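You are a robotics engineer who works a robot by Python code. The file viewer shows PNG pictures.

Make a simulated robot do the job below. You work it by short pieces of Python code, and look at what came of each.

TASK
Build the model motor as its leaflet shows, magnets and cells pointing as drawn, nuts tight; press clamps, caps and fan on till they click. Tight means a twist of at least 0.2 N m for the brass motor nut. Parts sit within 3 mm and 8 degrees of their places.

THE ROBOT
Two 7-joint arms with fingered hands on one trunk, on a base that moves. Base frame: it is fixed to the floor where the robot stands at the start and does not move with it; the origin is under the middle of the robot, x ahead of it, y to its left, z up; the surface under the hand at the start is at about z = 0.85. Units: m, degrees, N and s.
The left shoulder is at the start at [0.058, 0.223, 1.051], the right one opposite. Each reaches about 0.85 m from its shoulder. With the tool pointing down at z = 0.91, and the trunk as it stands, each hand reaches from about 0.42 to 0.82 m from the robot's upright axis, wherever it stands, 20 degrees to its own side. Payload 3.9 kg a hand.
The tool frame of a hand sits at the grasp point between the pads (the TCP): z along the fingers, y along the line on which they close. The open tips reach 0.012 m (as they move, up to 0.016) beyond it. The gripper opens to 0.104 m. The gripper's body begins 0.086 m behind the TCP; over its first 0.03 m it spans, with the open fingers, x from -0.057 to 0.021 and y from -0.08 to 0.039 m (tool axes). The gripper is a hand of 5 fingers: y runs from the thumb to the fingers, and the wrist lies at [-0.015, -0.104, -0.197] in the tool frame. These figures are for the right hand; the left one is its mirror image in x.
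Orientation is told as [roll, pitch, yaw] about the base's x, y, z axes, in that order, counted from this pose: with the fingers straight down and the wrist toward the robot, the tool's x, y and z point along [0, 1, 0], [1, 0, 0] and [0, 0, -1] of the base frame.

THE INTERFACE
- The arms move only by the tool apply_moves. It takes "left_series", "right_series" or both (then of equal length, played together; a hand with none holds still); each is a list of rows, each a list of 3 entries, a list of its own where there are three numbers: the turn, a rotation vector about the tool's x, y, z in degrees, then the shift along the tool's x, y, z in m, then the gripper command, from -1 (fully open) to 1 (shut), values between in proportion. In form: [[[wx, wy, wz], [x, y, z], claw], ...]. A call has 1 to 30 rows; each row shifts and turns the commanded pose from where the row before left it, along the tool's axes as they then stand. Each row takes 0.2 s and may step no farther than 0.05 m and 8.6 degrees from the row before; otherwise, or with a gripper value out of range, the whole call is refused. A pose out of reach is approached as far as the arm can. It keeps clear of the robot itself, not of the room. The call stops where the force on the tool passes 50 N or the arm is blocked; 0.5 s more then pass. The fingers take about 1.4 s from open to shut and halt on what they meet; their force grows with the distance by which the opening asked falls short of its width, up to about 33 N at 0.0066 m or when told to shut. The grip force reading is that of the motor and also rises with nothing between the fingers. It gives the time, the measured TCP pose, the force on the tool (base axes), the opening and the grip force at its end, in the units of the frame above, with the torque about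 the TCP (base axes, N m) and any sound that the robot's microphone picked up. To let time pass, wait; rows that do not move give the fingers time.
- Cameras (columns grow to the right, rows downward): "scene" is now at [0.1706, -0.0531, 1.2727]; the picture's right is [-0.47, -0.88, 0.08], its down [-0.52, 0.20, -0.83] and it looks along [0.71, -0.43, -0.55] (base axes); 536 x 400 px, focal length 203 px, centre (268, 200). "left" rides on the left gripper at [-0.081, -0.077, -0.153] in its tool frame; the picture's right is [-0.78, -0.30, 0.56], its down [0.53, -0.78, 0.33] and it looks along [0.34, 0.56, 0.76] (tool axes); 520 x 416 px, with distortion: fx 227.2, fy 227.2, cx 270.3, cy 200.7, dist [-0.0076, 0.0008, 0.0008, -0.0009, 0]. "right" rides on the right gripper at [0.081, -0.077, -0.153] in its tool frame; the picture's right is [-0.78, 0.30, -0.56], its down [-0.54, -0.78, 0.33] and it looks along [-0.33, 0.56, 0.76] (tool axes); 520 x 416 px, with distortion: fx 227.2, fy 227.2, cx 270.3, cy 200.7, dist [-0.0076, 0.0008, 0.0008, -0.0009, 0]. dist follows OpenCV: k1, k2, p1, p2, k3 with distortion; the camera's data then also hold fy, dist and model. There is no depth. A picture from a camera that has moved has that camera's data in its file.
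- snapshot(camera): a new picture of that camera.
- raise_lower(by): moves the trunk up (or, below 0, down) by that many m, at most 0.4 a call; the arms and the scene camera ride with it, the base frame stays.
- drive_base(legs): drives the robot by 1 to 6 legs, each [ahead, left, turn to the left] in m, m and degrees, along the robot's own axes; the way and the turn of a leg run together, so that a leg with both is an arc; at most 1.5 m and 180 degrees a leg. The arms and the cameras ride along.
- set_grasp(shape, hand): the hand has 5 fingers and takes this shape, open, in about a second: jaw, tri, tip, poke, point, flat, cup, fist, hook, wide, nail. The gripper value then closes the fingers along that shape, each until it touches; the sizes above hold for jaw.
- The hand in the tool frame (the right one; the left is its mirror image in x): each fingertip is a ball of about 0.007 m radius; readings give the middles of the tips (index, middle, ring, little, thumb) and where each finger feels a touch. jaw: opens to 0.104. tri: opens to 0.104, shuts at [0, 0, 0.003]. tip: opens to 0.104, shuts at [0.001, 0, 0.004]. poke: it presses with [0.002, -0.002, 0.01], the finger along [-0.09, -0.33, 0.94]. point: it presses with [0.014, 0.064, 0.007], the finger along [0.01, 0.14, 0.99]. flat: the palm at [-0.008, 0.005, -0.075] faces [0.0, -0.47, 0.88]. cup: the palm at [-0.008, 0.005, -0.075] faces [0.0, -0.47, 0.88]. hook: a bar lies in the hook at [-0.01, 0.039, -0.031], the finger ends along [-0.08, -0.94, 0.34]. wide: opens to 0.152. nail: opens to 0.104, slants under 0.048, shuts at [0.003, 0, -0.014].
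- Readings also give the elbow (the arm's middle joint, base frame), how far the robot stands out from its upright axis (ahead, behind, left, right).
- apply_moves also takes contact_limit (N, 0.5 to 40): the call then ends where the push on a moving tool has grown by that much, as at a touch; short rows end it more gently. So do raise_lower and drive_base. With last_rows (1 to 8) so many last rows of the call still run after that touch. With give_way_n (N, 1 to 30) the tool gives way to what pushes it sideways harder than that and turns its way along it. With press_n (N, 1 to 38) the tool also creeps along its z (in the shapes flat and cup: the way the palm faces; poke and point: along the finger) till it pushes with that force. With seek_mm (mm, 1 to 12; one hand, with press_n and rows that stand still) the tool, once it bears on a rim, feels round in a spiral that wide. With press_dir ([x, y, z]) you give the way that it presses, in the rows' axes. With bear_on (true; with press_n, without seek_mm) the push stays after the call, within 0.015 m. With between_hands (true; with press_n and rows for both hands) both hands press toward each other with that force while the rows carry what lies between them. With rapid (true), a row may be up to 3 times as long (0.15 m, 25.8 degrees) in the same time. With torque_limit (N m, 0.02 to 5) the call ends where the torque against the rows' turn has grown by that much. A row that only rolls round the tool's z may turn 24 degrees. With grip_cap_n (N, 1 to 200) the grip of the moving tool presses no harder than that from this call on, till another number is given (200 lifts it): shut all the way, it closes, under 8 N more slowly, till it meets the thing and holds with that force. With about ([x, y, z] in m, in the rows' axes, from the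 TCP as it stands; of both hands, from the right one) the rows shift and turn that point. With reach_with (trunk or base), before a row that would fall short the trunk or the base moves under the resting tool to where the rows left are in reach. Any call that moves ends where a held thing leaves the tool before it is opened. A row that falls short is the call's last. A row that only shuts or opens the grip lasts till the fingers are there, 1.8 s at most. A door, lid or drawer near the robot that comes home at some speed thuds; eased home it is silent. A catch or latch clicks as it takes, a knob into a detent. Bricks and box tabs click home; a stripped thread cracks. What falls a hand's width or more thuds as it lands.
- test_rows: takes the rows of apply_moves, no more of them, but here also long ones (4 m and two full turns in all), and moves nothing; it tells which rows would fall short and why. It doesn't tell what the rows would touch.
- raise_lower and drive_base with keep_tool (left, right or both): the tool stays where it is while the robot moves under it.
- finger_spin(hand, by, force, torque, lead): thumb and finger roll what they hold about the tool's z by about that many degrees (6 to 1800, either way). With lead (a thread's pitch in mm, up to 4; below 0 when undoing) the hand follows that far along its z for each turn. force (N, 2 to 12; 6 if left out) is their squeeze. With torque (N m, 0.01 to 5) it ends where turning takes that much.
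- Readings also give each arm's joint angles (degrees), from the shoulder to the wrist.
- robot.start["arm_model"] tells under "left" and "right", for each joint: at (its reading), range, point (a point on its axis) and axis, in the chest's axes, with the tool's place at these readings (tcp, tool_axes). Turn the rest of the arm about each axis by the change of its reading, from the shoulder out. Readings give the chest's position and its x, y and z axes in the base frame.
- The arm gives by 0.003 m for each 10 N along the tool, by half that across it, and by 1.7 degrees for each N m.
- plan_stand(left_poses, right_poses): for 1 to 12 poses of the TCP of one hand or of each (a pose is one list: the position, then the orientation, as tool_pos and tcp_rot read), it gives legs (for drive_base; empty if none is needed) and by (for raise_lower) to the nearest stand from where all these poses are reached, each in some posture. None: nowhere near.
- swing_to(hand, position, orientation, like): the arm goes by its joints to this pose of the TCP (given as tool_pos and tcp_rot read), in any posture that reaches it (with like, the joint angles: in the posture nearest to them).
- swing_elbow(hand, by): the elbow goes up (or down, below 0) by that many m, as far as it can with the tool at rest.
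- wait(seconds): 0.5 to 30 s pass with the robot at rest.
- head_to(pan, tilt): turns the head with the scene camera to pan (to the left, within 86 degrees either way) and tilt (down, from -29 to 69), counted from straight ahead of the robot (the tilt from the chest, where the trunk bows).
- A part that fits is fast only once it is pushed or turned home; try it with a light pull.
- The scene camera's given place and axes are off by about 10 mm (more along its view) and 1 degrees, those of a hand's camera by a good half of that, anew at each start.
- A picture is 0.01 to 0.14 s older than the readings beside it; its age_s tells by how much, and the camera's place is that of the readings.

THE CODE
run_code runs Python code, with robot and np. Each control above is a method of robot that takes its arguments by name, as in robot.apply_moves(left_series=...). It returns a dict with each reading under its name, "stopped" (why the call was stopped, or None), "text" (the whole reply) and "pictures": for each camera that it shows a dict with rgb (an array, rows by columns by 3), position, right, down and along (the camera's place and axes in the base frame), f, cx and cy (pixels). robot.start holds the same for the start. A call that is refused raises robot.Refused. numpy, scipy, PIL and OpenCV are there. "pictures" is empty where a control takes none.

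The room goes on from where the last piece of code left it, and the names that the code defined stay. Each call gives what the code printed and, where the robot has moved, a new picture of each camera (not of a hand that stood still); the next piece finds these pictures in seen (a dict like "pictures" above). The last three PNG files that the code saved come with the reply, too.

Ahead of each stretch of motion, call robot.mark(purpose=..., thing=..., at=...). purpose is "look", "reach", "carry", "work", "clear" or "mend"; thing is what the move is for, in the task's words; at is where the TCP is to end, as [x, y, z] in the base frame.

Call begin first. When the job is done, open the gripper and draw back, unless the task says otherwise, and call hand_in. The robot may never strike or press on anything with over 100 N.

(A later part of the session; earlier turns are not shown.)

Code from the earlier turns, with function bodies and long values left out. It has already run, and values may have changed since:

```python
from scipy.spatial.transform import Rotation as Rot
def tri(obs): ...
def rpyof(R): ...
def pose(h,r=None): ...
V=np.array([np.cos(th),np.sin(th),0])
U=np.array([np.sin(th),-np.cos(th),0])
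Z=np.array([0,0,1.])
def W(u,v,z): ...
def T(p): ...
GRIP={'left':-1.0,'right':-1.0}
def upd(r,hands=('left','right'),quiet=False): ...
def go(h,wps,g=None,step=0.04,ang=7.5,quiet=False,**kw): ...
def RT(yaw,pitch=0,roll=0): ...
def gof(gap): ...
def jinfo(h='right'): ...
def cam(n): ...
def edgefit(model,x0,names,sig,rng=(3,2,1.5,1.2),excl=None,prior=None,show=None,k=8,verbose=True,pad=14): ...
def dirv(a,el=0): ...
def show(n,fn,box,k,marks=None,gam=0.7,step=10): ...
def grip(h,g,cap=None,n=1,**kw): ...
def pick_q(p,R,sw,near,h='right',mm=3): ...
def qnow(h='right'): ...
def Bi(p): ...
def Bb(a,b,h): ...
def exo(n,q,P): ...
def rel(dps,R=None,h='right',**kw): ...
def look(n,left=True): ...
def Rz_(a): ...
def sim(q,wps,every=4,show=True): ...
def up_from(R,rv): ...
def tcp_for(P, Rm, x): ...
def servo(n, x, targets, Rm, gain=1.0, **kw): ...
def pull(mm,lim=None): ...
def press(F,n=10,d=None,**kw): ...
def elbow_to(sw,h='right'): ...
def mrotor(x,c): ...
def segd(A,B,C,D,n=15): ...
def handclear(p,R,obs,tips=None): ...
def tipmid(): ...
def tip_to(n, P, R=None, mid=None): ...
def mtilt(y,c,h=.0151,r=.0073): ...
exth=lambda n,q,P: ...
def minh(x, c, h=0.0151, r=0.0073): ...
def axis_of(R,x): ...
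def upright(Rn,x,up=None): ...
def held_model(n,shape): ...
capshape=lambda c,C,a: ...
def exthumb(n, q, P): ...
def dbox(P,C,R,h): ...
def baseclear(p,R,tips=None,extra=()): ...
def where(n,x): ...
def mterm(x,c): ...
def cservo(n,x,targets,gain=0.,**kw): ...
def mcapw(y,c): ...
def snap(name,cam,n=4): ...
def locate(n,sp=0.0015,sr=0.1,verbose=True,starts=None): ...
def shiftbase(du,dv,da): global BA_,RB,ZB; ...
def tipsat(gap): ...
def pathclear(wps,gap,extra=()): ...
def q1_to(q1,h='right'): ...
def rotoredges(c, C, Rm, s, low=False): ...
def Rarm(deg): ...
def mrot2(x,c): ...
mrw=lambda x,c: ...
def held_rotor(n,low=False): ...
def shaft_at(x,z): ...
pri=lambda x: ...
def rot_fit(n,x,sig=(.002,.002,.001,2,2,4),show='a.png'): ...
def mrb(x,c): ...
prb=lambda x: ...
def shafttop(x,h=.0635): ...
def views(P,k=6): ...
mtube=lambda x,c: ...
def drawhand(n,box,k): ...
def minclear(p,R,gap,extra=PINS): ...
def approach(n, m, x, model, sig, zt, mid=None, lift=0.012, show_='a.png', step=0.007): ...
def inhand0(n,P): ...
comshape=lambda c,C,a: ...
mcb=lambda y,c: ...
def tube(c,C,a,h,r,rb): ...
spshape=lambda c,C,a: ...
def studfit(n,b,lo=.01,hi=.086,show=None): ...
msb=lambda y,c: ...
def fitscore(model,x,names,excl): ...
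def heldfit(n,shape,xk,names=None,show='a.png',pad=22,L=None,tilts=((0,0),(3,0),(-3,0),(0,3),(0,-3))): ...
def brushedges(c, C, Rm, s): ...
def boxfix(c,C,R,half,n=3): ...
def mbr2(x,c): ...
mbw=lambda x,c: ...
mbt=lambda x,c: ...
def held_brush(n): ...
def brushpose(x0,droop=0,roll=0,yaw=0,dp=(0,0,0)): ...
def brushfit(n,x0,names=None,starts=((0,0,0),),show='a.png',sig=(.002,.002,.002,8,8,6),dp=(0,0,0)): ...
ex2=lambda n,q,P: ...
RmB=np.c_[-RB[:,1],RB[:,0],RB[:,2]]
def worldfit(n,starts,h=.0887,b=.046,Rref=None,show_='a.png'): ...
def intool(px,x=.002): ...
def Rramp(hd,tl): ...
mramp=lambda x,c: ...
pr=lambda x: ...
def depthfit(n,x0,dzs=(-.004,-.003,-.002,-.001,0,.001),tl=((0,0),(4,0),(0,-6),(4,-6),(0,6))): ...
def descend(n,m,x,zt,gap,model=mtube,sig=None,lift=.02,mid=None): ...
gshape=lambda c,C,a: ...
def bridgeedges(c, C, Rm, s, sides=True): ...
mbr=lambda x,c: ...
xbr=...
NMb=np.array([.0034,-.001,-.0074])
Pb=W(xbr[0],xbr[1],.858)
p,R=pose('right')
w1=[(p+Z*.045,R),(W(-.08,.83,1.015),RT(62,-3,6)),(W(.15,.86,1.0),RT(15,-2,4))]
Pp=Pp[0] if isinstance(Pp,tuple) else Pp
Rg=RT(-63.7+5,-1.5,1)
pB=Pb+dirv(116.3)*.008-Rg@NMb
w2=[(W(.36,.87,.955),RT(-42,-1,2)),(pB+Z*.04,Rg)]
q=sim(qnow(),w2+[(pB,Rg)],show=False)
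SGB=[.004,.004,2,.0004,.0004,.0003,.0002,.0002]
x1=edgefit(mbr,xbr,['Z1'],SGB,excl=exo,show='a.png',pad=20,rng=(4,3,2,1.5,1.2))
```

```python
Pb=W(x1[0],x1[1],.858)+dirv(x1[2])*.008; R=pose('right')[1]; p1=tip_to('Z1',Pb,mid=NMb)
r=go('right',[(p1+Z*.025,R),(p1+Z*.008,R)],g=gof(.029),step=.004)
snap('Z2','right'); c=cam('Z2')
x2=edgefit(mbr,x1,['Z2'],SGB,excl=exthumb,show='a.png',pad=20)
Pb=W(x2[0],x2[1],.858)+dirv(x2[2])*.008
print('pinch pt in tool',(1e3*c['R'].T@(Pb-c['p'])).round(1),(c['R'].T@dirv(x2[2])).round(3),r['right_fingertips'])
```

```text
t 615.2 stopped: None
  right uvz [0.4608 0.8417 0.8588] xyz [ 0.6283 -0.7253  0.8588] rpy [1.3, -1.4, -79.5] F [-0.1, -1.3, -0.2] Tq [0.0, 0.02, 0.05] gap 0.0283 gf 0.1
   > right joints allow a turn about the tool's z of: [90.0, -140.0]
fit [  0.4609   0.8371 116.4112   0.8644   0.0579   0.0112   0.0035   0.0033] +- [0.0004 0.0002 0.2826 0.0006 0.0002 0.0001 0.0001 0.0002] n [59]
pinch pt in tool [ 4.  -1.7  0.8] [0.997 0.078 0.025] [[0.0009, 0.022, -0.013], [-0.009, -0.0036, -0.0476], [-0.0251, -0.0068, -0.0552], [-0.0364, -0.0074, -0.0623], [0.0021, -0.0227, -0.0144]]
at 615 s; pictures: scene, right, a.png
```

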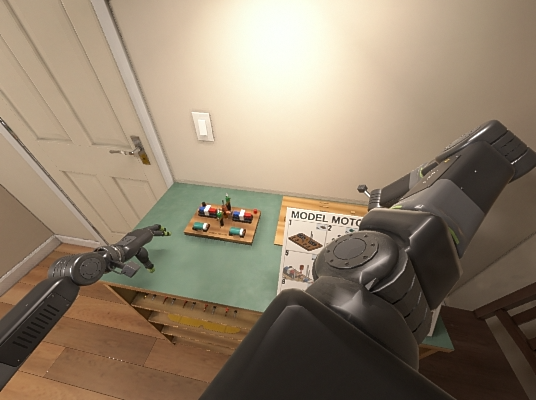

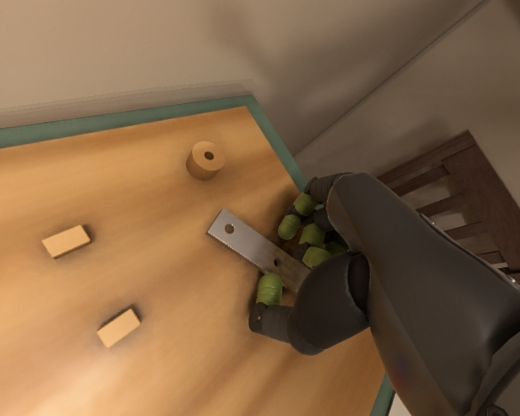

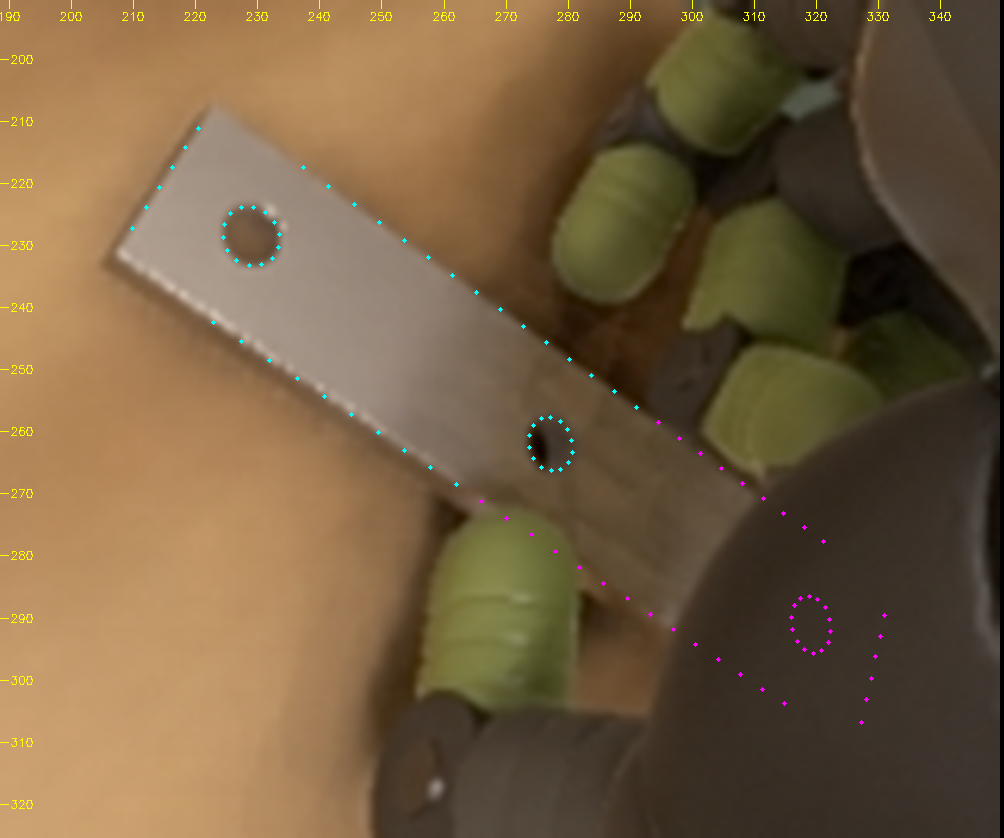

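```python
p1=tip_to('Z2',Pb,mid=np.array([.0030,-.0005,-.0074])); R=pose('right')[1]; print(T(p1))
r=go('right',[(p1+Z*.003,R),(p1-Z*.003,R)],step=.003,contact_limit=2.5)
r=press(3,4)
if pose('right')[0][2]<.853:
    GRIP['right']=1; r=press(3,9,grip_cap_n=9); t=np.array(r['right_fingertips']); print(t[[0,4]])
    for i in (0,4):
        if r.get('right_touch') and r['right_touch'][i] is not None: print('d',(1e3*(np.array(r['right_touch'][i])-t[i])).round(1))
snap('Z3','right'); c=cam('Z3')
x3=edgefit(mbr,x2,['Z3'],SGB,excl=exthumb,show='a.png',pad=20)
xk=np.r_[c['R'].T@(W(x3[0],x3[1],x3[3]-.006)-c['p']),Rot.from_matrix(c['R'].T@Rarm(x3[2])@np.array([[0,1,0],[1,0,0],[0,0,-1.]]).T).as_rotvec(degrees=True)]; print(xk,(c['R'].T@dirv(x3[2])).round(3))
```

```text
[0.4594 0.8422 0.8505]
t 616.7 stopped: stopped in row 5 (right hand): the force on the tool changed by as much as was asked; the commanded pose now lies on the row's line, as far along as the tool got
  right uvz [0.4579 0.842  0.853 ] xyz [ 0.6296 -0.7227  0.853 ] rpy [1.2, -1.4, -79.4] F [1.4, 0.3, 0.9] Tq [-0.01, 0.01, 0.02] gap 0.0285 gf 0.1
   > right_touch: [[-0.0037, 0.0364, -0.017], -, -, -, -]
   > right joints allow a turn about the tool's z of: [90.0, -140.0]
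   > stopped in row 5 (right hand): the force on the tool changed by as much as was asked; the commanded pose now lies on the row's line, as far along as the tool got
t 617.7 stopped: None
  right uvz [0.4589 0.8421 0.8534] xyz [ 0.6293 -0.7236  0.8534] rpy [1.3, -1.5, -79.5] F [0.5, 0.7, 2.4] Tq [-0.14, 0.03, 0.0] gap 0.0295 gf 0.0
   > left_mean force: [-0.15, 0.03, -0.24]
   > right_mean force: [0.64, 0.66, 2.17]
   > right_touch: [[-0.0034, 0.0348, -0.0127], -, -, -, -]
   > right joints allow a turn about the tool's z of: [90.0, -140.0]
fit [  0.4614   0.8364 116.3691   0.8651   0.0581   0.0112   0.0035   0.0034] +- [0.0004 0.0002 0.3193 0.0006 0.0003 0.0001 0.0001 0.0002] n [60]
[ -0.006   -0.0006  -0.0058   2.1804   0.0693 -85.4428] [0.997 0.079 0.025]
at 618 s; pictures: scene, right, a.png
```

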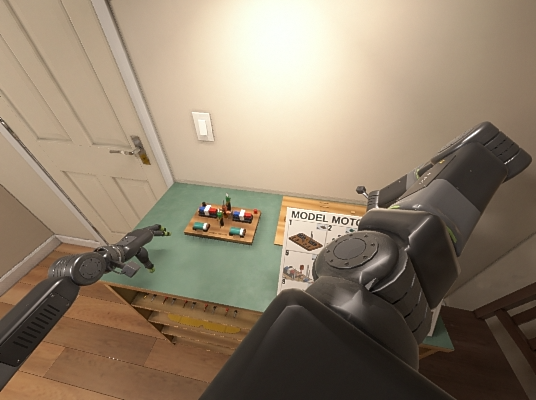

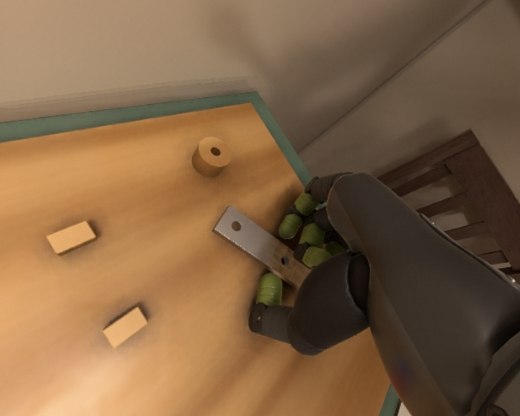

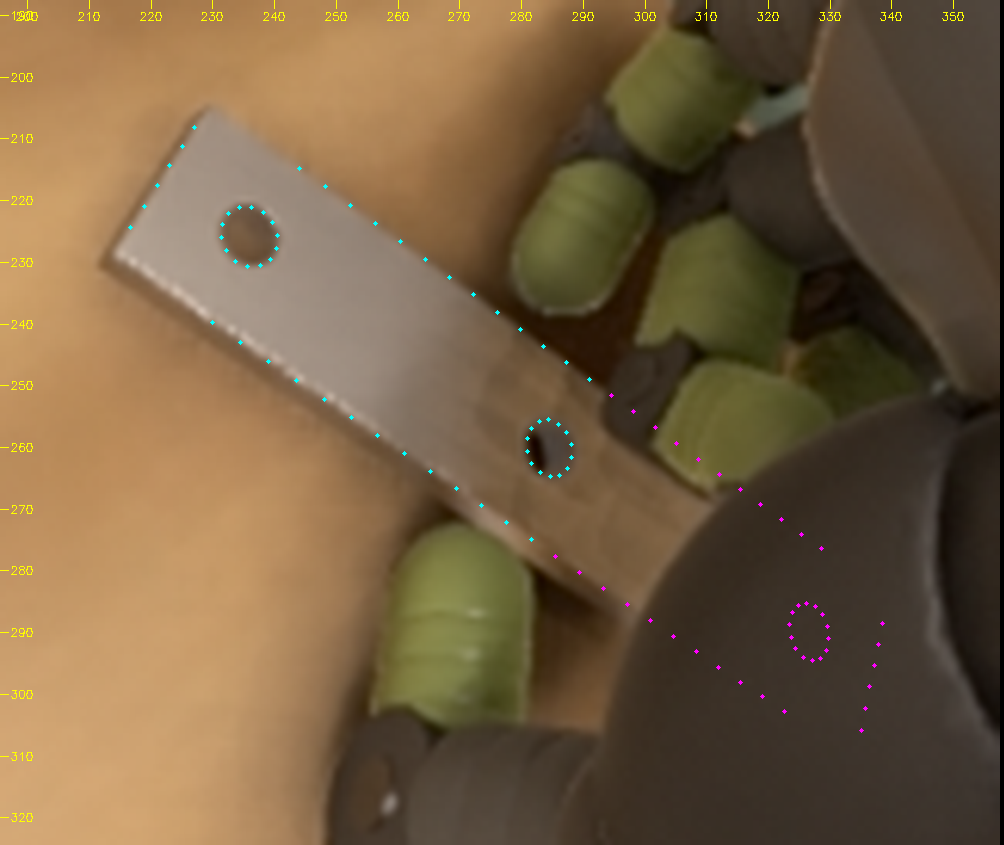

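```python
GRIP['right']=1; r=press(3,9,grip_cap_n=9); t=np.array(r['right_fingertips']); print(t[[0,4]])
for i in (0,4):
    if r.get('right_touch') and r['right_touch'][i] is not None: print('d',(1e3*(np.array(r['right_touch'][i])-t[i])).round(1))
snap('Z4','right'); c=cam('Z4')
x3=edgefit(mbr,x3,['Z4'],SGB,excl=exthumb,show='a.png',pad=20,rng=(4,3,2,1.5,1.2))
xk=np.r_[c['R'].T@(W(x3[0],x3[1],x3[3]-.006)-c['p']),Rot.from_matrix(c['R'].T@Rarm(x3[2])@np.array([[0,1,0],[1,0,0],[0,0,-1.]]).T).as_rotvec(degrees=True)]; print(xk,(c['R'].T@dirv(x3[2])).round(3))
```

```text
t 620.2 stopped: None
  right uvz [0.4588 0.8418 0.8534] xyz [ 0.6291 -0.7235  0.8534] rpy [1.3, -1.4, -79.5] F [0.7, 2.0, 3.9] Tq [-0.05, 0.03, 0.03] gap 0.0166 gf 9.1
   > left_mean force: [0.07, -0.09, 0.1]
   > right_mean force: [1.35, 1.41, 3.06]
   > right_touch: [[0.0006, 0.0095, -0.0099], -, -, -, [-0.0004, -0.012, -0.0082]]
   > right joints allow a turn about the tool's z of: [90.0, -140.0]
[[ 0.0033  0.0145 -0.013 ]
 [ 0.0023 -0.0171 -0.0143]]
d [-2.7 -5.   3.1]
d [-2.7  5.1  6.1]
fit [  0.461    0.8358 118.284    0.8654   0.0581   0.0112   0.0035   0.0035] +- [0.0004 0.0002 0.3238 0.0006 0.0002 0.0001 0.0001 0.0002] n [53]
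[ -0.0062  -0.0011  -0.0062   2.1086   0.0299 -87.3593] [0.999 0.046 0.024]
at 620 s; pictures: scene, right, a.png
```

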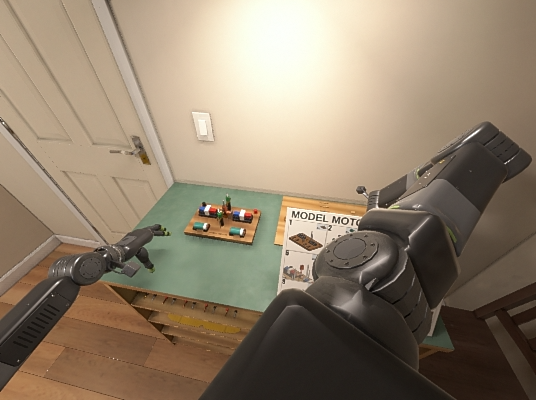

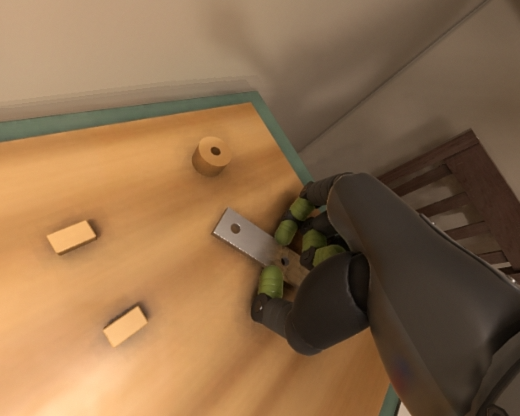

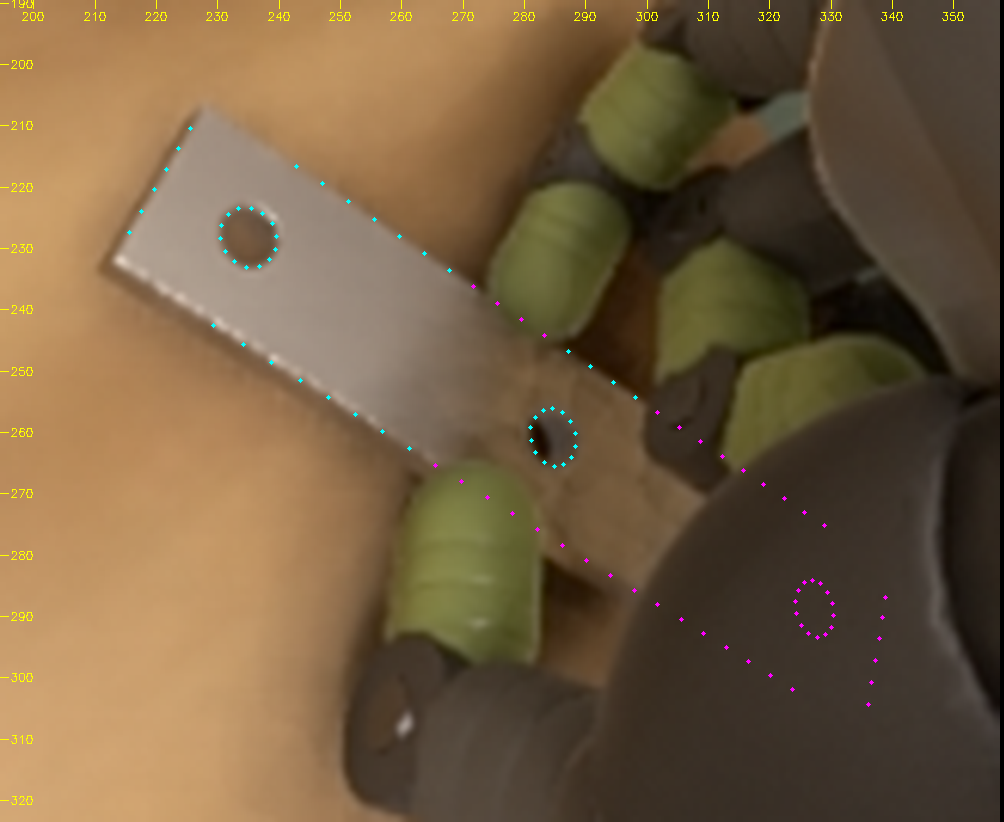

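```python
robot.mark(purpose='carry',thing='bridge',at=Bb(0,-.008,.063).tolist())
r=rel([Z*.008,Z*.02],step=.006); t=np.array(r['right_fingertips']); print(t[[0,4]])
BR=(.0581,.0112,.006,.0035,.0035,.046)
def held_bridge(n):
    p,R=cam(n)['p'],cam(n)['R']; return lambda x,c: bridgeedges(c,p+R@x[:3],up_from(R,x[3:6]),BR,sides=c['cam']=='left')
def bridgefit(n,x0,names=None,starts=((0,0,0),),dzs=(0,),show='a.png',sig=(.002,.002,.002,8,8,4)):
    names=names or [n]; m=held_bridge(n); res=[]; c=cam(n); rayv=c['R'].T@(c['position']-c['p'])-x0[:3]; rayv/=rayv[2]
    for st in starts:
      for dz in dzs:
        x=edgefit(m,brushpose(x0,*st,dp=rayv*dz),names,sig,excl=exthumb,verbose=False,rng=(3,2,1.5,1.2)); Rm=up_from(c['R'],x[3:6]); res.append((fitscore(m,x,names,exthumb),x,-np.degrees(np.arcsin(Rm[2,0])),np.degrees(np.arcsin(Rm[2,1]))))
    res.sort(key=lambda t:-t[0])
    for s,x,d,ro in res[:4]: print('   ',round(s),x.round(4),round(d,1),round(ro,1))
    x=edgefit(m,res[0][1],names,sig,excl=exthumb,rng=(1.2,1),show=show,pad=16); Rm=up_from(c['R'],x[3:6]); C=c['p']+c['R']@x[:3]
    print('  middle',T(C).round(4),(1e3*Bi(C)).round(1),'heading %.1f'%np.degrees(np.arctan2(Rm[:,0]@V,Rm[:,0]@U)),'+x end down %.1f roll %.1f'%(-np.degrees(np.arcsin(Rm[2,0])),np.degrees(np.arcsin(Rm[2,1]))),'holes',[(1e3*Bi(C+Rm[:,0]*s*.046)).round(1) for s in (1,-1)]); return x
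snap('Z5','right'); xk4=bridgefit('Z5',xk,starts=[(0,0,0),(-5,0,0),(-12,0,0),(5,0,0),(0,6,0),(0,-6,0)])
```

```text
t 621.5 stopped: None
  right uvz [0.4585 0.8418 0.871 ] xyz [ 0.6292 -0.7232  0.871 ] rpy [1.3, -1.4, -79.5] F [-0.2, 0.3, 0.1] Tq [-0.01, 0.01, -0.01] gap 0.0167 gf 4.1
   > right_touch: [[0.0004, 0.0104, -0.0086], -, -, -, [0.0001, -0.0126, -0.0076]]
   > right joints allow a turn about the tool's z of: [90.0, -140.0]
[[ 0.0033  0.0145 -0.013 ]
 [ 0.0023 -0.0171 -0.0143]]
    44 [ -0.0069  -0.0014  -0.0053   0.471   -4.0107 -86.9269] 1.4 -3.7
    44 [ -0.007   -0.0013  -0.0053   0.4122  -4.2443 -86.8853] 1.5 -3.9
    44 [ -0.0068  -0.0014  -0.0054   0.4066  -3.5908 -87.0762] 1.1 -3.4
    44 [ -0.0068  -0.0014  -0.0054   0.4525  -3.6963 -87.0182] 1.2 -3.5
fit [ -0.007   -0.0013  -0.0052   0.4939  -4.3225 -86.8669] +- [0.0008 0.0006 0.001  1.3282 3.2277 1.0072] n [53]
  middle [0.461 0.835 0.876] [625.1  51.5   3.3] heading 117.7 +x end down 1.6 roll -3.9 holes [array([604.3,  92.6,   2. ]), array([645.8,  10.5,   4.6])]
at 622 s; pictures: scene, right, a.png
```

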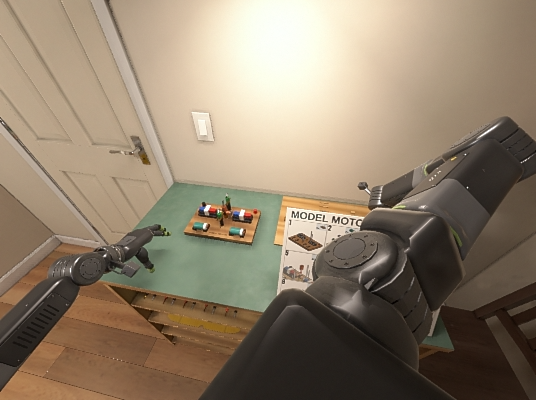

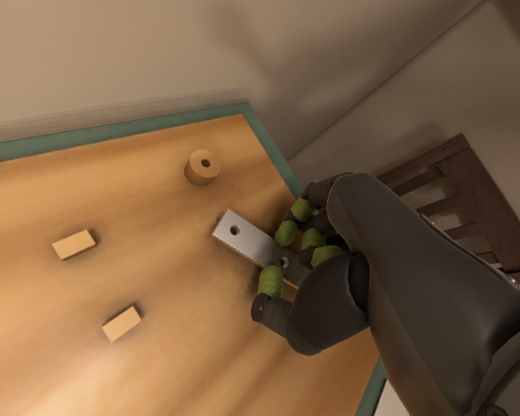

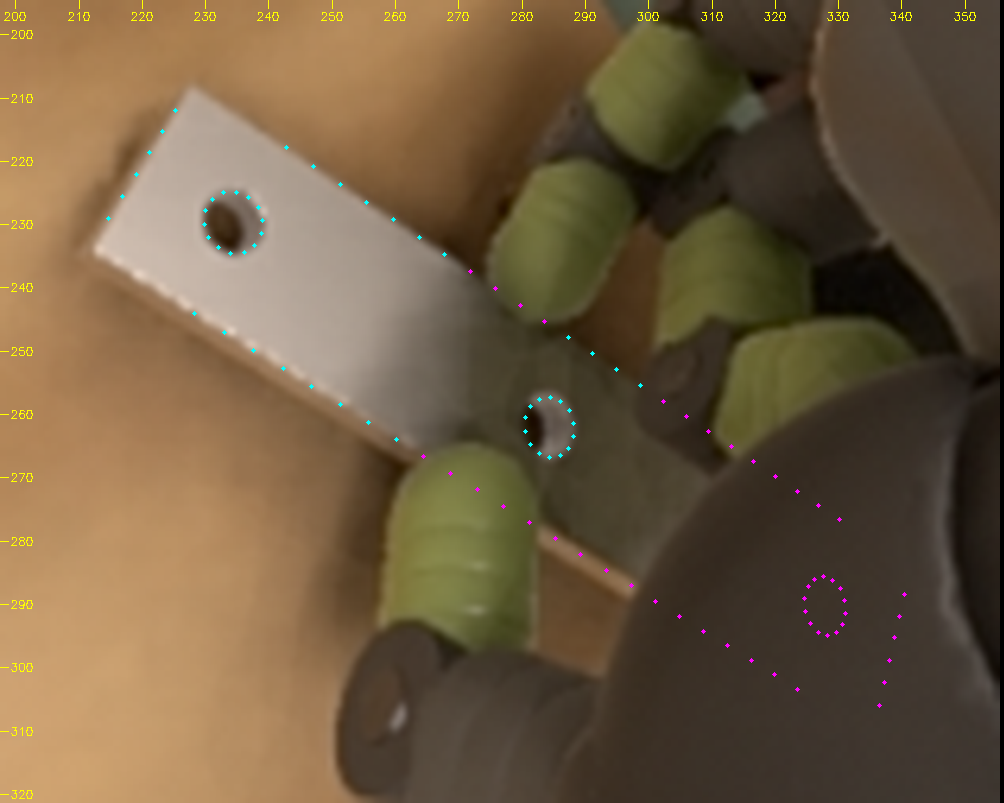

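```python
xkb=(xk+xk4)/2; p,R=pose('right')
ph,Rh=tcp_for(Bb(0,0,.108),RmB,xkb); ph=ph+U*.001-V*.0005; print(T(ph),rpyof(Rh))
w1=[(p+Z*.03,R),(W(.36,.86,.95),RT(-40,-1.5,1)),(W(.15,.83,.985),RT(20,-1.5,1))]
q=sim(qnow(),w1,show=False)
r=go('right',w1,step=.028,ang=6)
r=q1_to(78)
snap('Z6','right'); xk5=bridgefit('Z6',xk4,starts=[(0,0,0),(-6,0,0),(6,0,0)])
w2=[(W(-.03,.79,1.0),RT(70,-1.5,1)),(ph+Z*.018+U*.04,Rh),(ph+Z*.004,Rh),(ph,Rh)]
q=sim(qnow(),w2+[(ph-Z*.04,Rh)],show=False)
```

```text
[-0.1629  0.7663  0.9753] [ 2.2226  0.4859 73.3813]
   err 0.0001 min leaf 47 wall 96 margin 29 end [ 44 114 -78 113  48 -34  77] sw 58
t 625.3 stopped: None
  right uvz [0.1503 0.8292 0.9851] xyz [ 0.7248 -0.4299  0.9851] rpy [1.2, -1.4, -0.2] F [-0.1, 0.7, 0.0] Tq [0.01, 0.02, -0.01] gap 0.0167 gf 3.6
   > right_touch: [[0.0004, 0.0101, -0.0084], -, -, -, [0.0005, -0.0127, -0.0072]]
   > right joints allow a turn about the tool's z of: [130.0, -360.0]
  elbow by -0.065 [ 78. 114. -98. 113.  52. -45.  62.]
t 626.8 stopped: None
  right uvz [0.1506 0.8294 0.9851] xyz [ 0.7249 -0.4303  0.9851] rpy [0.9, -1.2, -0.4] F [0.7, 0.0, -0.5] Tq [0.0, -0.03, -0.02] gap 0.0165 gf 4.6
   > right_touch: [[0.0008, 0.0103, -0.009], -, -, -, [0.0006, -0.0109, -0.008]]
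  joints [74.9, 113.7, -95.7, 113.1, 52.2, -44.7, 62.6] sw 73 clear 68 tips [[0.0031, 0.0156, -0.0131], [-0.0089, -0.0035, -0.0549], [-0.0246, -0.0052, -0.0622], [-0.0356, -0.0058, -0.0679], [0.0023, -0.0171, -0.0143]] trunk [-0.376, 0.015]
    46 [ -0.0065  -0.0006  -0.0043   1.6834  -0.3466 -88.7842] 0.4 -0.3
    46 [ -0.0065  -0.0006  -0.0043   1.7302  -0.2774 -88.7762] 0.4 -0.3
    46 [ -0.0065  -0.0006  -0.0042   1.7568  -0.4869 -88.7043] 0.5 -0.4
fit [ -0.0065  -0.0006  -0.0042   1.8069  -0.2879 -88.7219] +- [0.0008 0.0006 0.0011 1.2537 2.649  0.885 ] n [54]
  middle [0.1571 0.831  0.9892] [321.1  52.3 116.5] heading -161.3 +x end down 0.4 roll -0.2 holes [array([277.3,  38.2, 116.1]), array([364.9,  66.4, 116.8])]
   err 0.0002 min leaf 45 wall 126 margin 31 end [ 71  65 -85  74 107 -44 -33] sw 84
at 627 s; pictures: scene, right, a.png
```

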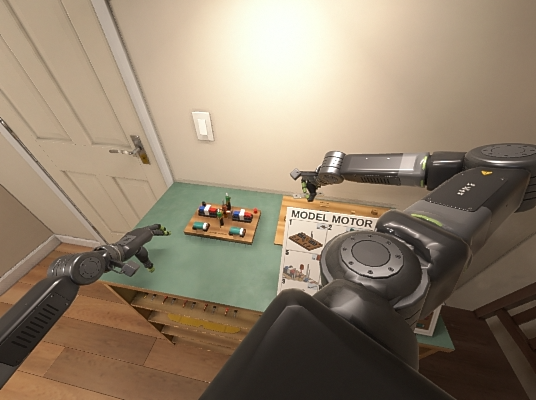

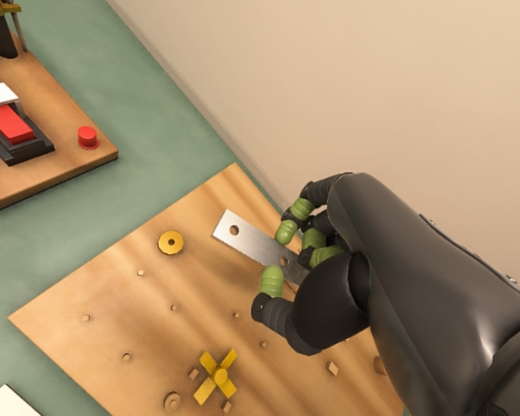

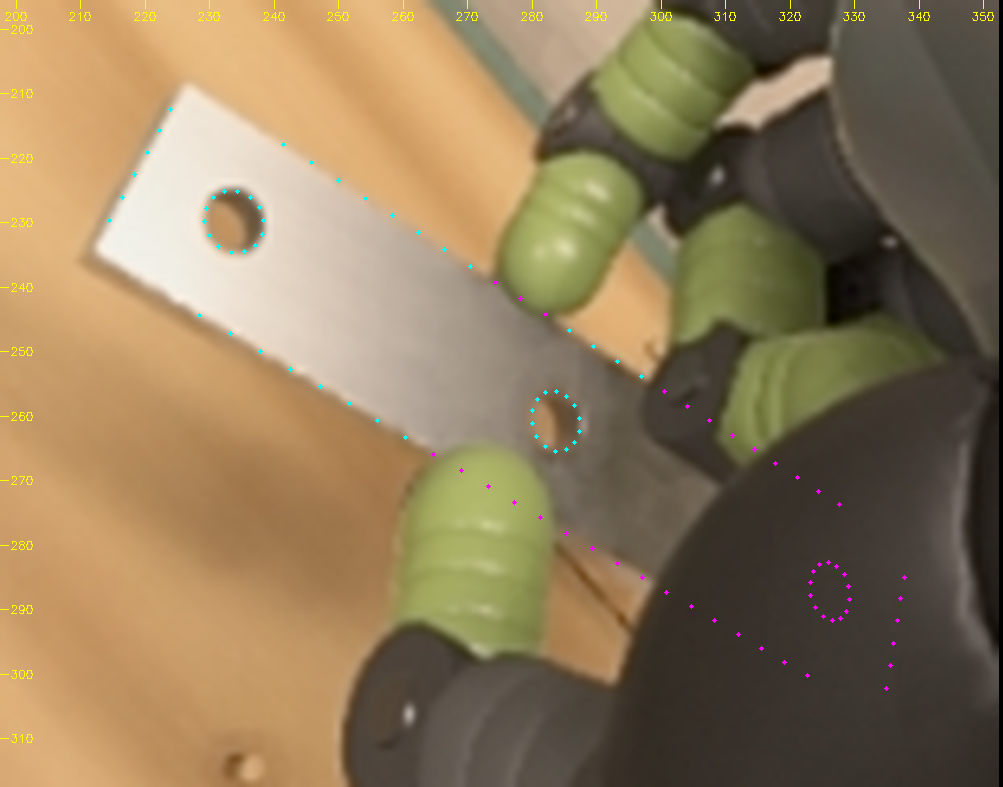

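```python
xkb=xk5; ph,Rh=tcp_for(Bb(0,0,.107),RmB,xkb); ph=ph+U*.001-V*.0005
w2=[(W(-.03,.79,1.0),RT(70,-1.5,1)),(ph+Z*.018+U*.04,Rh),(ph+Z*.004,Rh),(ph,Rh)]
r=go('right',w2,step=.028,ang=6)
look('Z7'); xk6=bridgefit('Z7',xkb,names=['Z7','Z7l'],starts=[(0,0,0),(-4,0,0),(4,0,0),(0,-5,0),(0,5,0)],dzs=(-.002,0,.002))
xsF=studfit('Z7',-.046,lo=.071)
```

```text
t 631.0 stopped: None
  right uvz [-0.1619  0.767   0.9754] xyz [ 0.7753 -0.1156  0.9754] rpy [1.5, -1.1, 71.8] F [-0.3, -0.1, 0.1] Tq [0.01, -0.02, -0.06] gap 0.0165 gf 3.5
   > right_touch: [[0.0006, 0.0106, -0.0075], -, -, -, [-0.0007, -0.0104, -0.008]]
   > right joints allow a turn about the tool's z of: [190.0, -70.0]
  locate Z7 rot [ 0.01 -0.01  0.09] shift mm [-1.23  0.25 -1.12] n 201 score 141 med|r| 0.24
  locate Z7l rot [-0.11  0.06  0.08] shift mm [-0.31  0.69  0.02] n 242 score 164 med|r| 0.24
    116 [ -0.0067  -0.0008  -0.0051   2.3312  -2.4892 -87.2733] 1.5 -1.2
    116 [ -0.0067  -0.0008  -0.0051   2.3687  -2.4648 -87.2901] 1.5 -1.2
    116 [ -0.0067  -0.0008  -0.0051   2.3694  -2.4408 -87.2532] 1.5 -1.2
    116 [ -0.0067  -0.0008  -0.0051   2.3788  -2.4528 -87.2724] 1.5 -1.2
fit [ -0.0067  -0.0008  -0.0051   2.4076  -2.333  -87.2527] +- [0.0001 0.0002 0.0001 0.7016 0.7598 0.2473] n [53, 95]
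  middle [-0.1625  0.7741  0.9792] [  0.7   0.4 106.5] heading -90.5 +x end down 1.5 roll -1.1 holes [array([ -0.4, -45.6, 105.3]), array([  1.8,  46.3, 107.7])]
  stud [  0.33 -45.35   2.68]
at 631 s; pictures: scene, right, a.png
```

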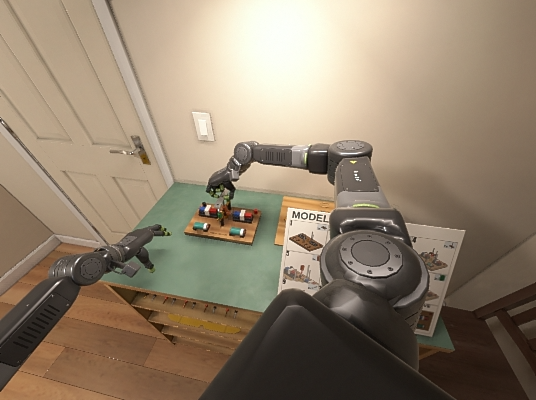

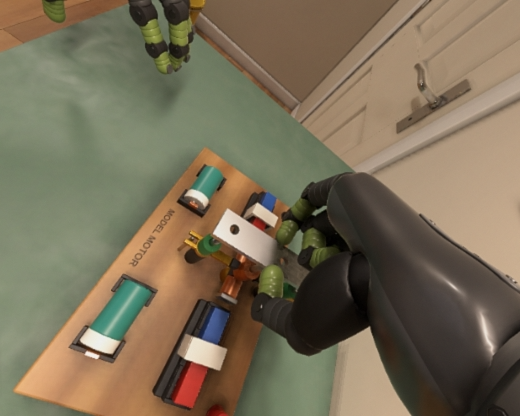

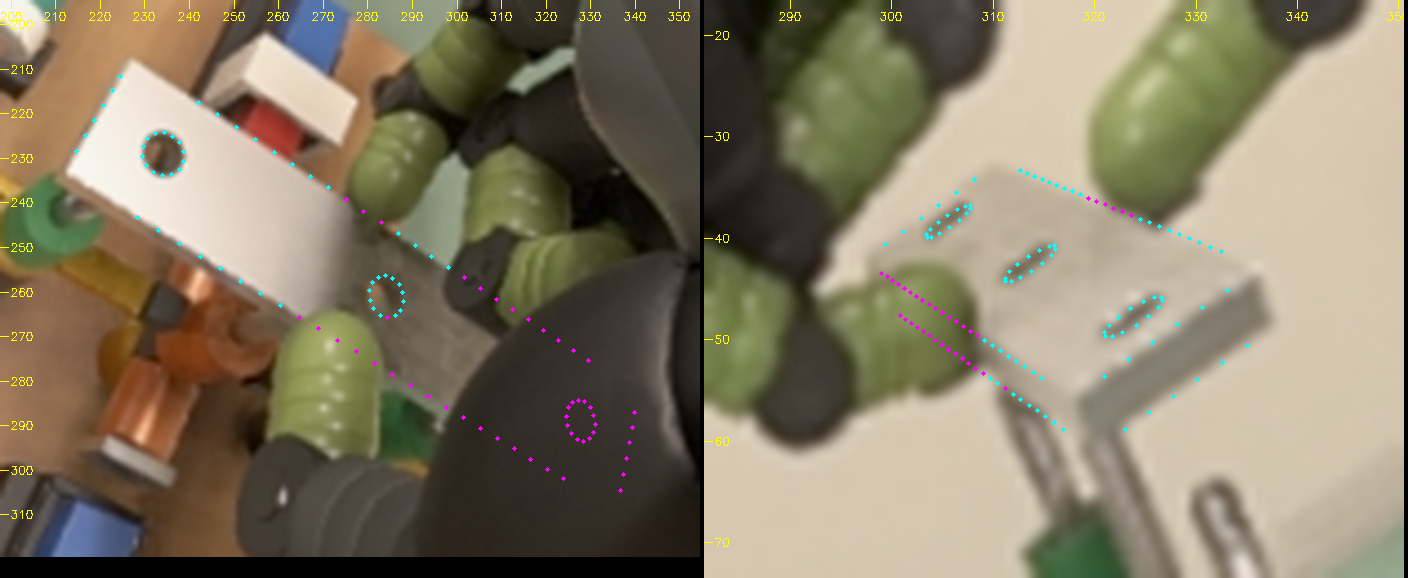

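```python
BR=(.0581,.0112,.0042,.0035,.0035,.046); xk6[:3]+=up_from(np.eye(3),xk6[3:6])[:,2]*.0018
xk6=bridgefit('Z7',xk6,names=['Z7','Z7l'])
r=servo('Z7',xk6,[Bb(0,0,.101),Bb(0,0,.0965)],RmB,gain=1,step=.005,ang=1.5)
look('Z8'); xk7=bridgefit('Z8',xk6,names=['Z8','Z8l'],dzs=(-.001,0,.001))
show('Z8l','b.png',(290,30,355,95),14)
```

```text
107 [ -0.0066  -0.0007  -0.0069   2.3959  -2.6227 -87.2972] 1.7 -1.3
fit [ -0.0066  -0.0007  -0.0069   2.4691  -2.5082 -87.31  ] +- [0.0001 0.0002 0.0001 0.7038 0.7607 0.2501] n [52, 91]
  middle [-0.1625  0.774   0.981 ] [  0.7   0.3 108.3] heading -90.4 +x end down 1.6 roll -1.1 holes [array([ -0.4, -45.6, 106.9]), array([  1.7,  46.3, 109.6])]
t 632.1 stopped: None
  right uvz [-0.1636  0.7662  0.9654] xyz [ 0.7752 -0.1137  0.9654] rpy [3.3, 0.0, 73.0] F [-0.2, -0.4, -0.9] Tq [0.03, -0.01, 0.0] gap 0.0165 gf 4.0
   > right_touch: [[0.0007, 0.0108, -0.0072], -, -, -, [-0.0001, -0.0106, -0.0077]]
   > right joints allow a turn about the tool's z of: [180.0, -60.0]
  locate Z8 rot [-0.02  0.01  0.14] shift mm [-0.53 -0.44 -2.49] n 203 score 135 med|r| 0.28
  locate Z8l rot [-0.1   0.05  0.06] shift mm [-0.27  0.7   0.07] n 236 score 158 med|r| 0.23
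    109 [ -0.0066  -0.0008  -0.0069   2.5339  -2.3186 -87.3305] -0.2 0.2
    109 [ -0.0066  -0.0008  -0.0069   2.5156  -2.309  -87.3025] -0.2 0.2
    109 [ -0.0066  -0.0008  -0.0069   2.6354  -2.2265 -87.3197] -0.2 0.4
fit [ -0.0066  -0.0008  -0.0069   2.5935  -2.2188 -87.3595] +- [0.0001 0.0001 0.0001 0.7358 0.7902 0.2459] n [54, 92]
  middle [-0.1638  0.7728  0.9694] [-0.6 -0.9 96.7] heading -89.1 +x end down -0.2 roll 0.3 holes [array([ -0.6, -46.9,  96.9]), array([-0.7, 45.1, 96.5])]
at 632 s; pictures: scene, right, a.png, b.png
```

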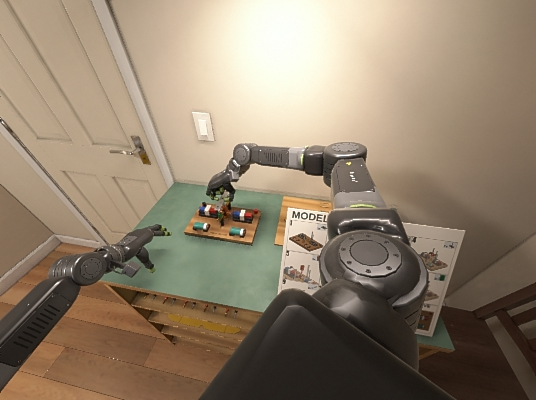

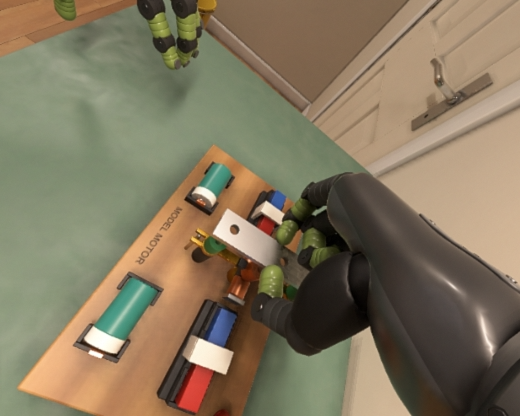

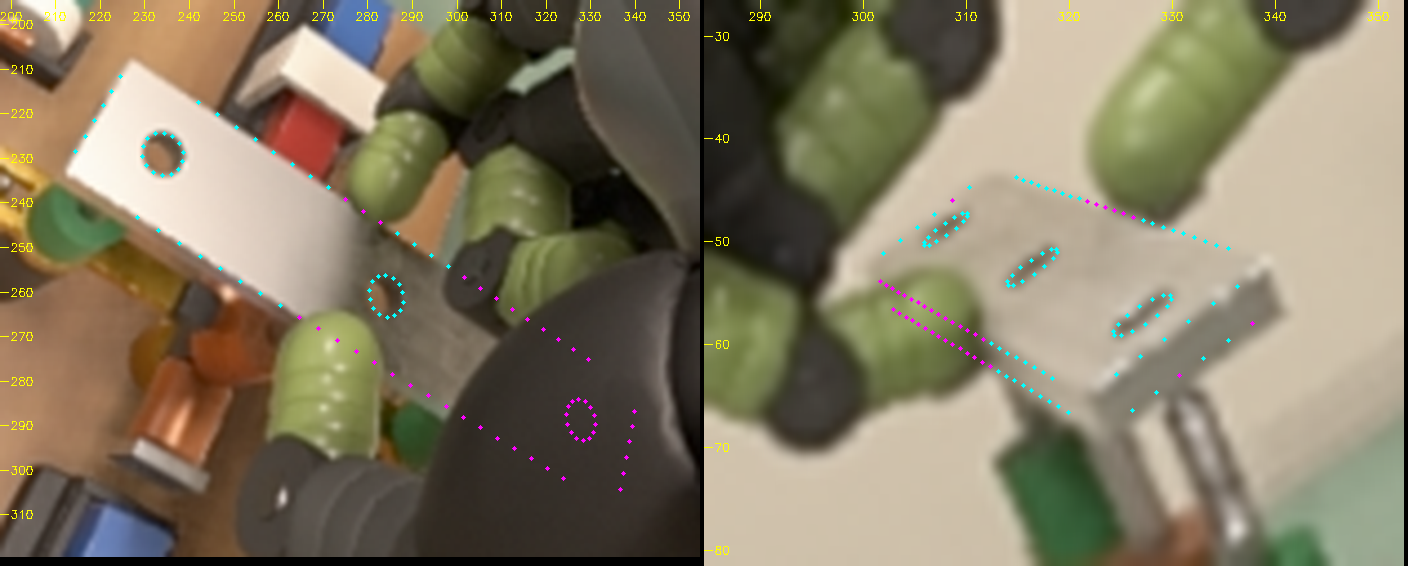

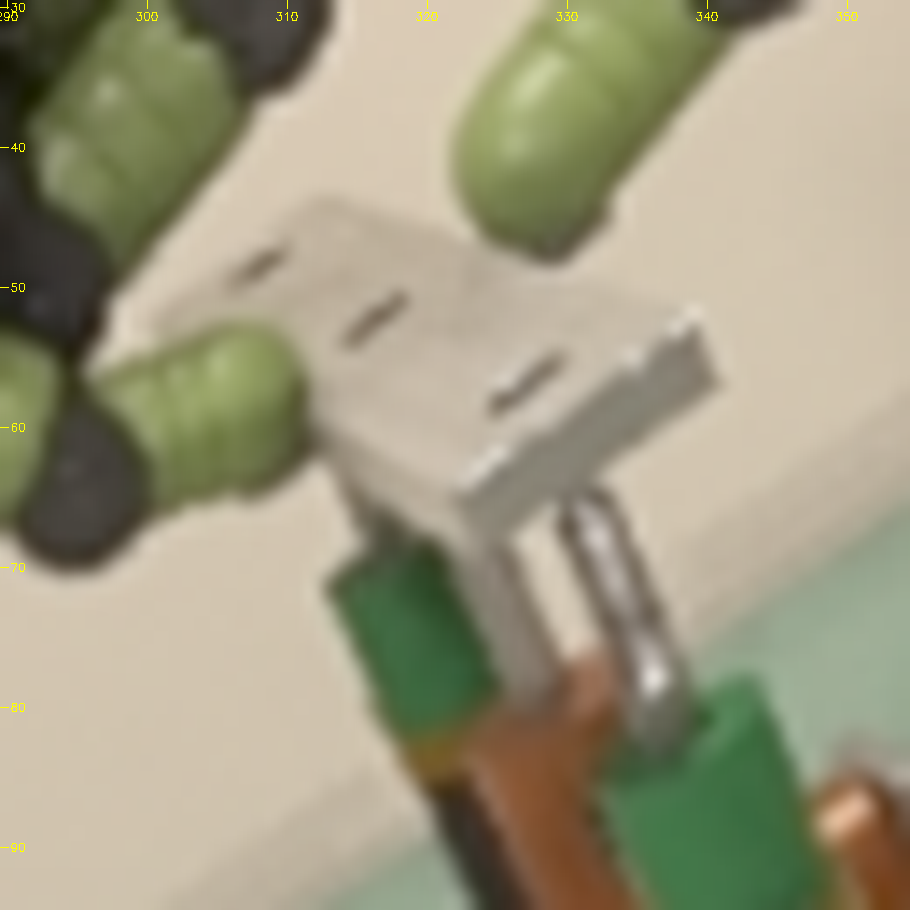

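```python
r=servo('Z8',xk7,[Bb(0,0,.0950),Bb(0,0,.0895)],RmB,gain=0,step=.0015,contact_limit=1.5)
look('Z9'); xk8=bridgefit('Z9',xk7,names=['Z9','Z9l'],dzs=(-.001,0,.001))
show('Z9l','b.png',(290,30,355,95),14)
```

```text
t 633.8 stopped: None
  right uvz [-0.1627  0.7667  0.9561] xyz [ 0.7753 -0.1147  0.9561] rpy [3.2, 0.0, 73.0] F [-0.7, -0.6, 0.0] Tq [-0.03, 0.01, 0.01] gap 0.0165 gf 3.8
   > right_touch: [[0.0, 0.0108, -0.0081], -, -, -, [-0.0006, -0.0112, -0.0082]]
   > right joints allow a turn about the tool's z of: [180.0, -60.0]
  locate Z9 rot [-0.02  0.01  0.14] shift mm [-0.74  0.37 -0.32] n 197 score 131 med|r| 0.25
  locate Z9l rot [-0.07  0.04  0.07] shift mm [-0.05  0.94 -0.14] n 244 score 160 med|r| 0.24
    113 [ -0.0066  -0.0009  -0.0069   2.2838  -2.547  -87.2667] -0.1 -0.1
    113 [ -0.0066  -0.0009  -0.0069   2.2622  -2.5558 -87.2778] -0.1 -0.1
    113 [ -0.0066  -0.0009  -0.0069   2.3041  -2.4969 -87.2679] -0.1 -0.0
fit [ -0.0066  -0.0009  -0.0069   2.353   -2.4067 -87.2859] +- [0.0001 0.0001 0.0001 0.7695 0.8244 0.2216] n [54, 88]
  middle [-0.163   0.774   0.9623] [ 0.2  0.3 89.6] heading -89.2 +x end down -0.2 roll 0.1 holes [array([  0.1, -45.7,  89.7]), array([ 0.2, 46.3, 89.5])]
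at 634 s; pictures: scene, right, a.png, b.png
```

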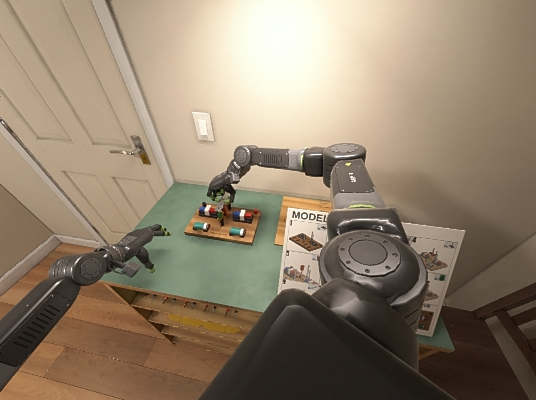

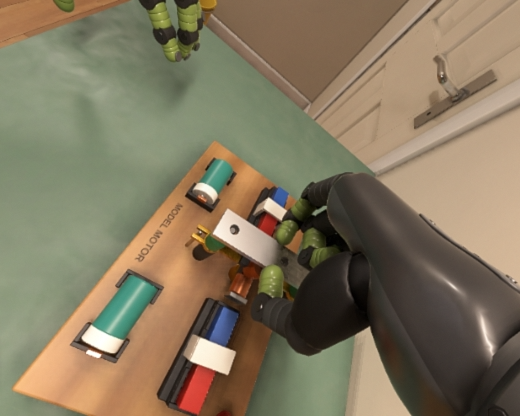

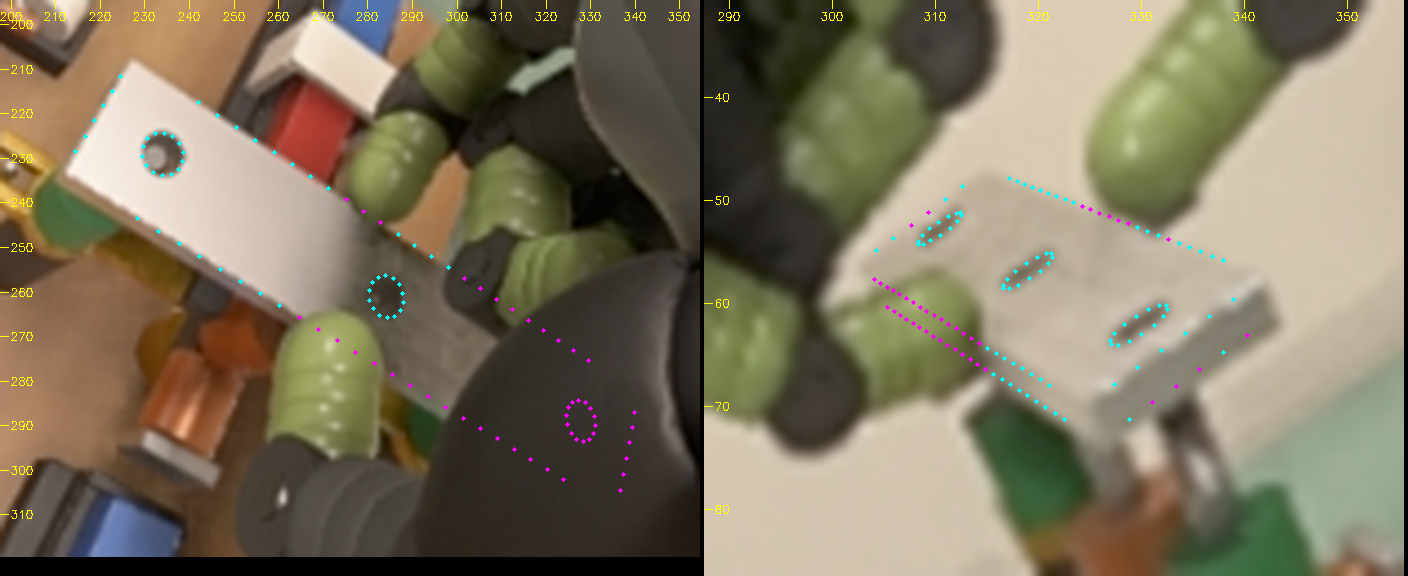

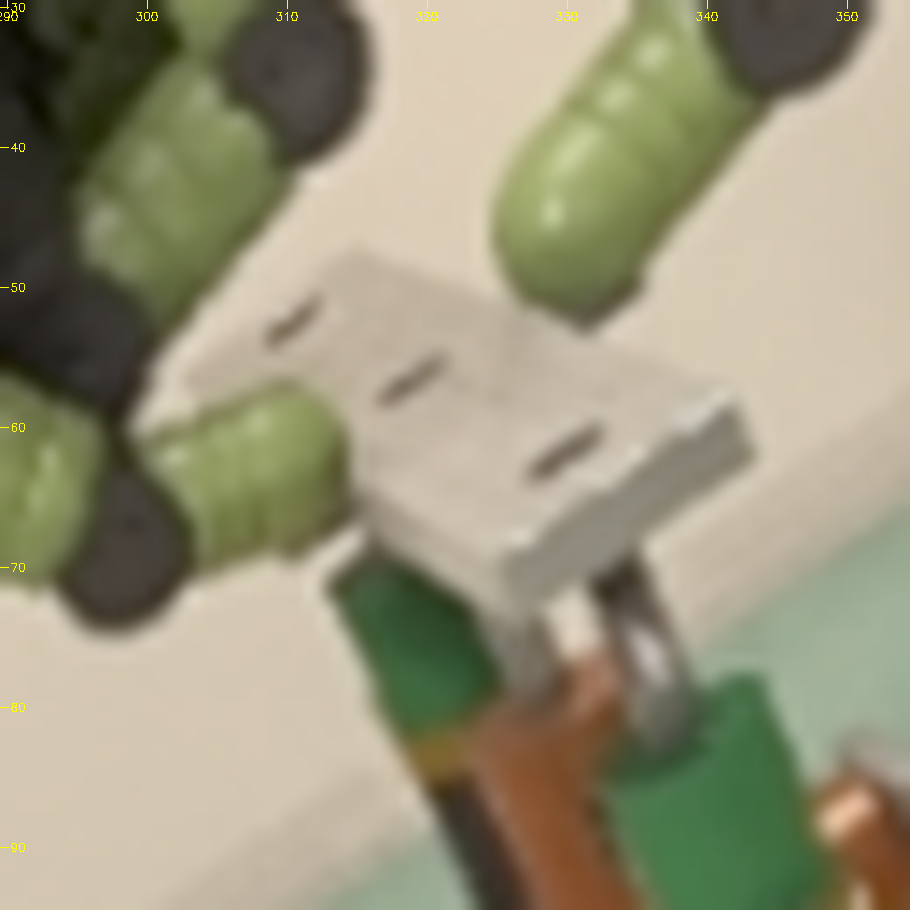

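```python
r=servo('Z9',xk8,[Bb(0,0,.085),Bb(0,0,.078),Bb(0,0,.0700)],RmB,gain=0,step=.0025,contact_limit=2)
look('Z10'); xk9=bridgefit('Z10',xk8,names=['Z10','Z10l'],dzs=(-.001,0,.001))
show('Z10l','b.png',(295,45,360,110),14)
```

```text
t 636.1 stopped: None
  right uvz [-0.1624  0.7665  0.9373] xyz [ 0.775  -0.115   0.9373] rpy [3.2, 0.0, 73.0] F [1.0, 0.3, -0.4] Tq [-0.01, 0.0, -0.02] gap 0.0168 gf 4.4
   > right_touch: [[-0.0007, 0.0094, -0.0069], -, -, -, [-0.0009, -0.0115, -0.0077]]
   > right joints allow a turn about the tool's z of: [180.0, -60.0]
  locate Z10 rot [-0.01  0.02  0.14] shift mm [-1.48  0.3  -0.69] n 191 score 133 med|r| 0.23
  locate Z10l rot [-0.08  0.05  0.07] shift mm [-0.19  0.75 -0.02] n 231 score 154 med|r| 0.23
    88 [ -0.0069  -0.0009  -0.0067   2.4492  -3.4546 -87.7858] 0.6 -0.6
    88 [ -0.0069  -0.0009  -0.0067   2.5678  -3.2888 -87.8313] 0.5 -0.4
    87 [ -0.0069  -0.0009  -0.0067   2.5182  -3.3659 -87.8438] 0.5 -0.5
fit [ -0.0069  -0.001   -0.0068   2.4645  -3.4843 -87.7578] +- [0.0001 0.0002 0.0002 0.8795 0.9112 0.2553] n [48, 78]
  middle [-0.1633  0.7741  0.943 ] [-0.1  0.4 70.3] heading -88.7 +x end down 0.6 roll -0.6 holes [array([  0.2, -45.6,  69.8]), array([-0.5, 46.4, 70.7])]
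at 636 s; pictures: scene, right, a.png, b.png
```

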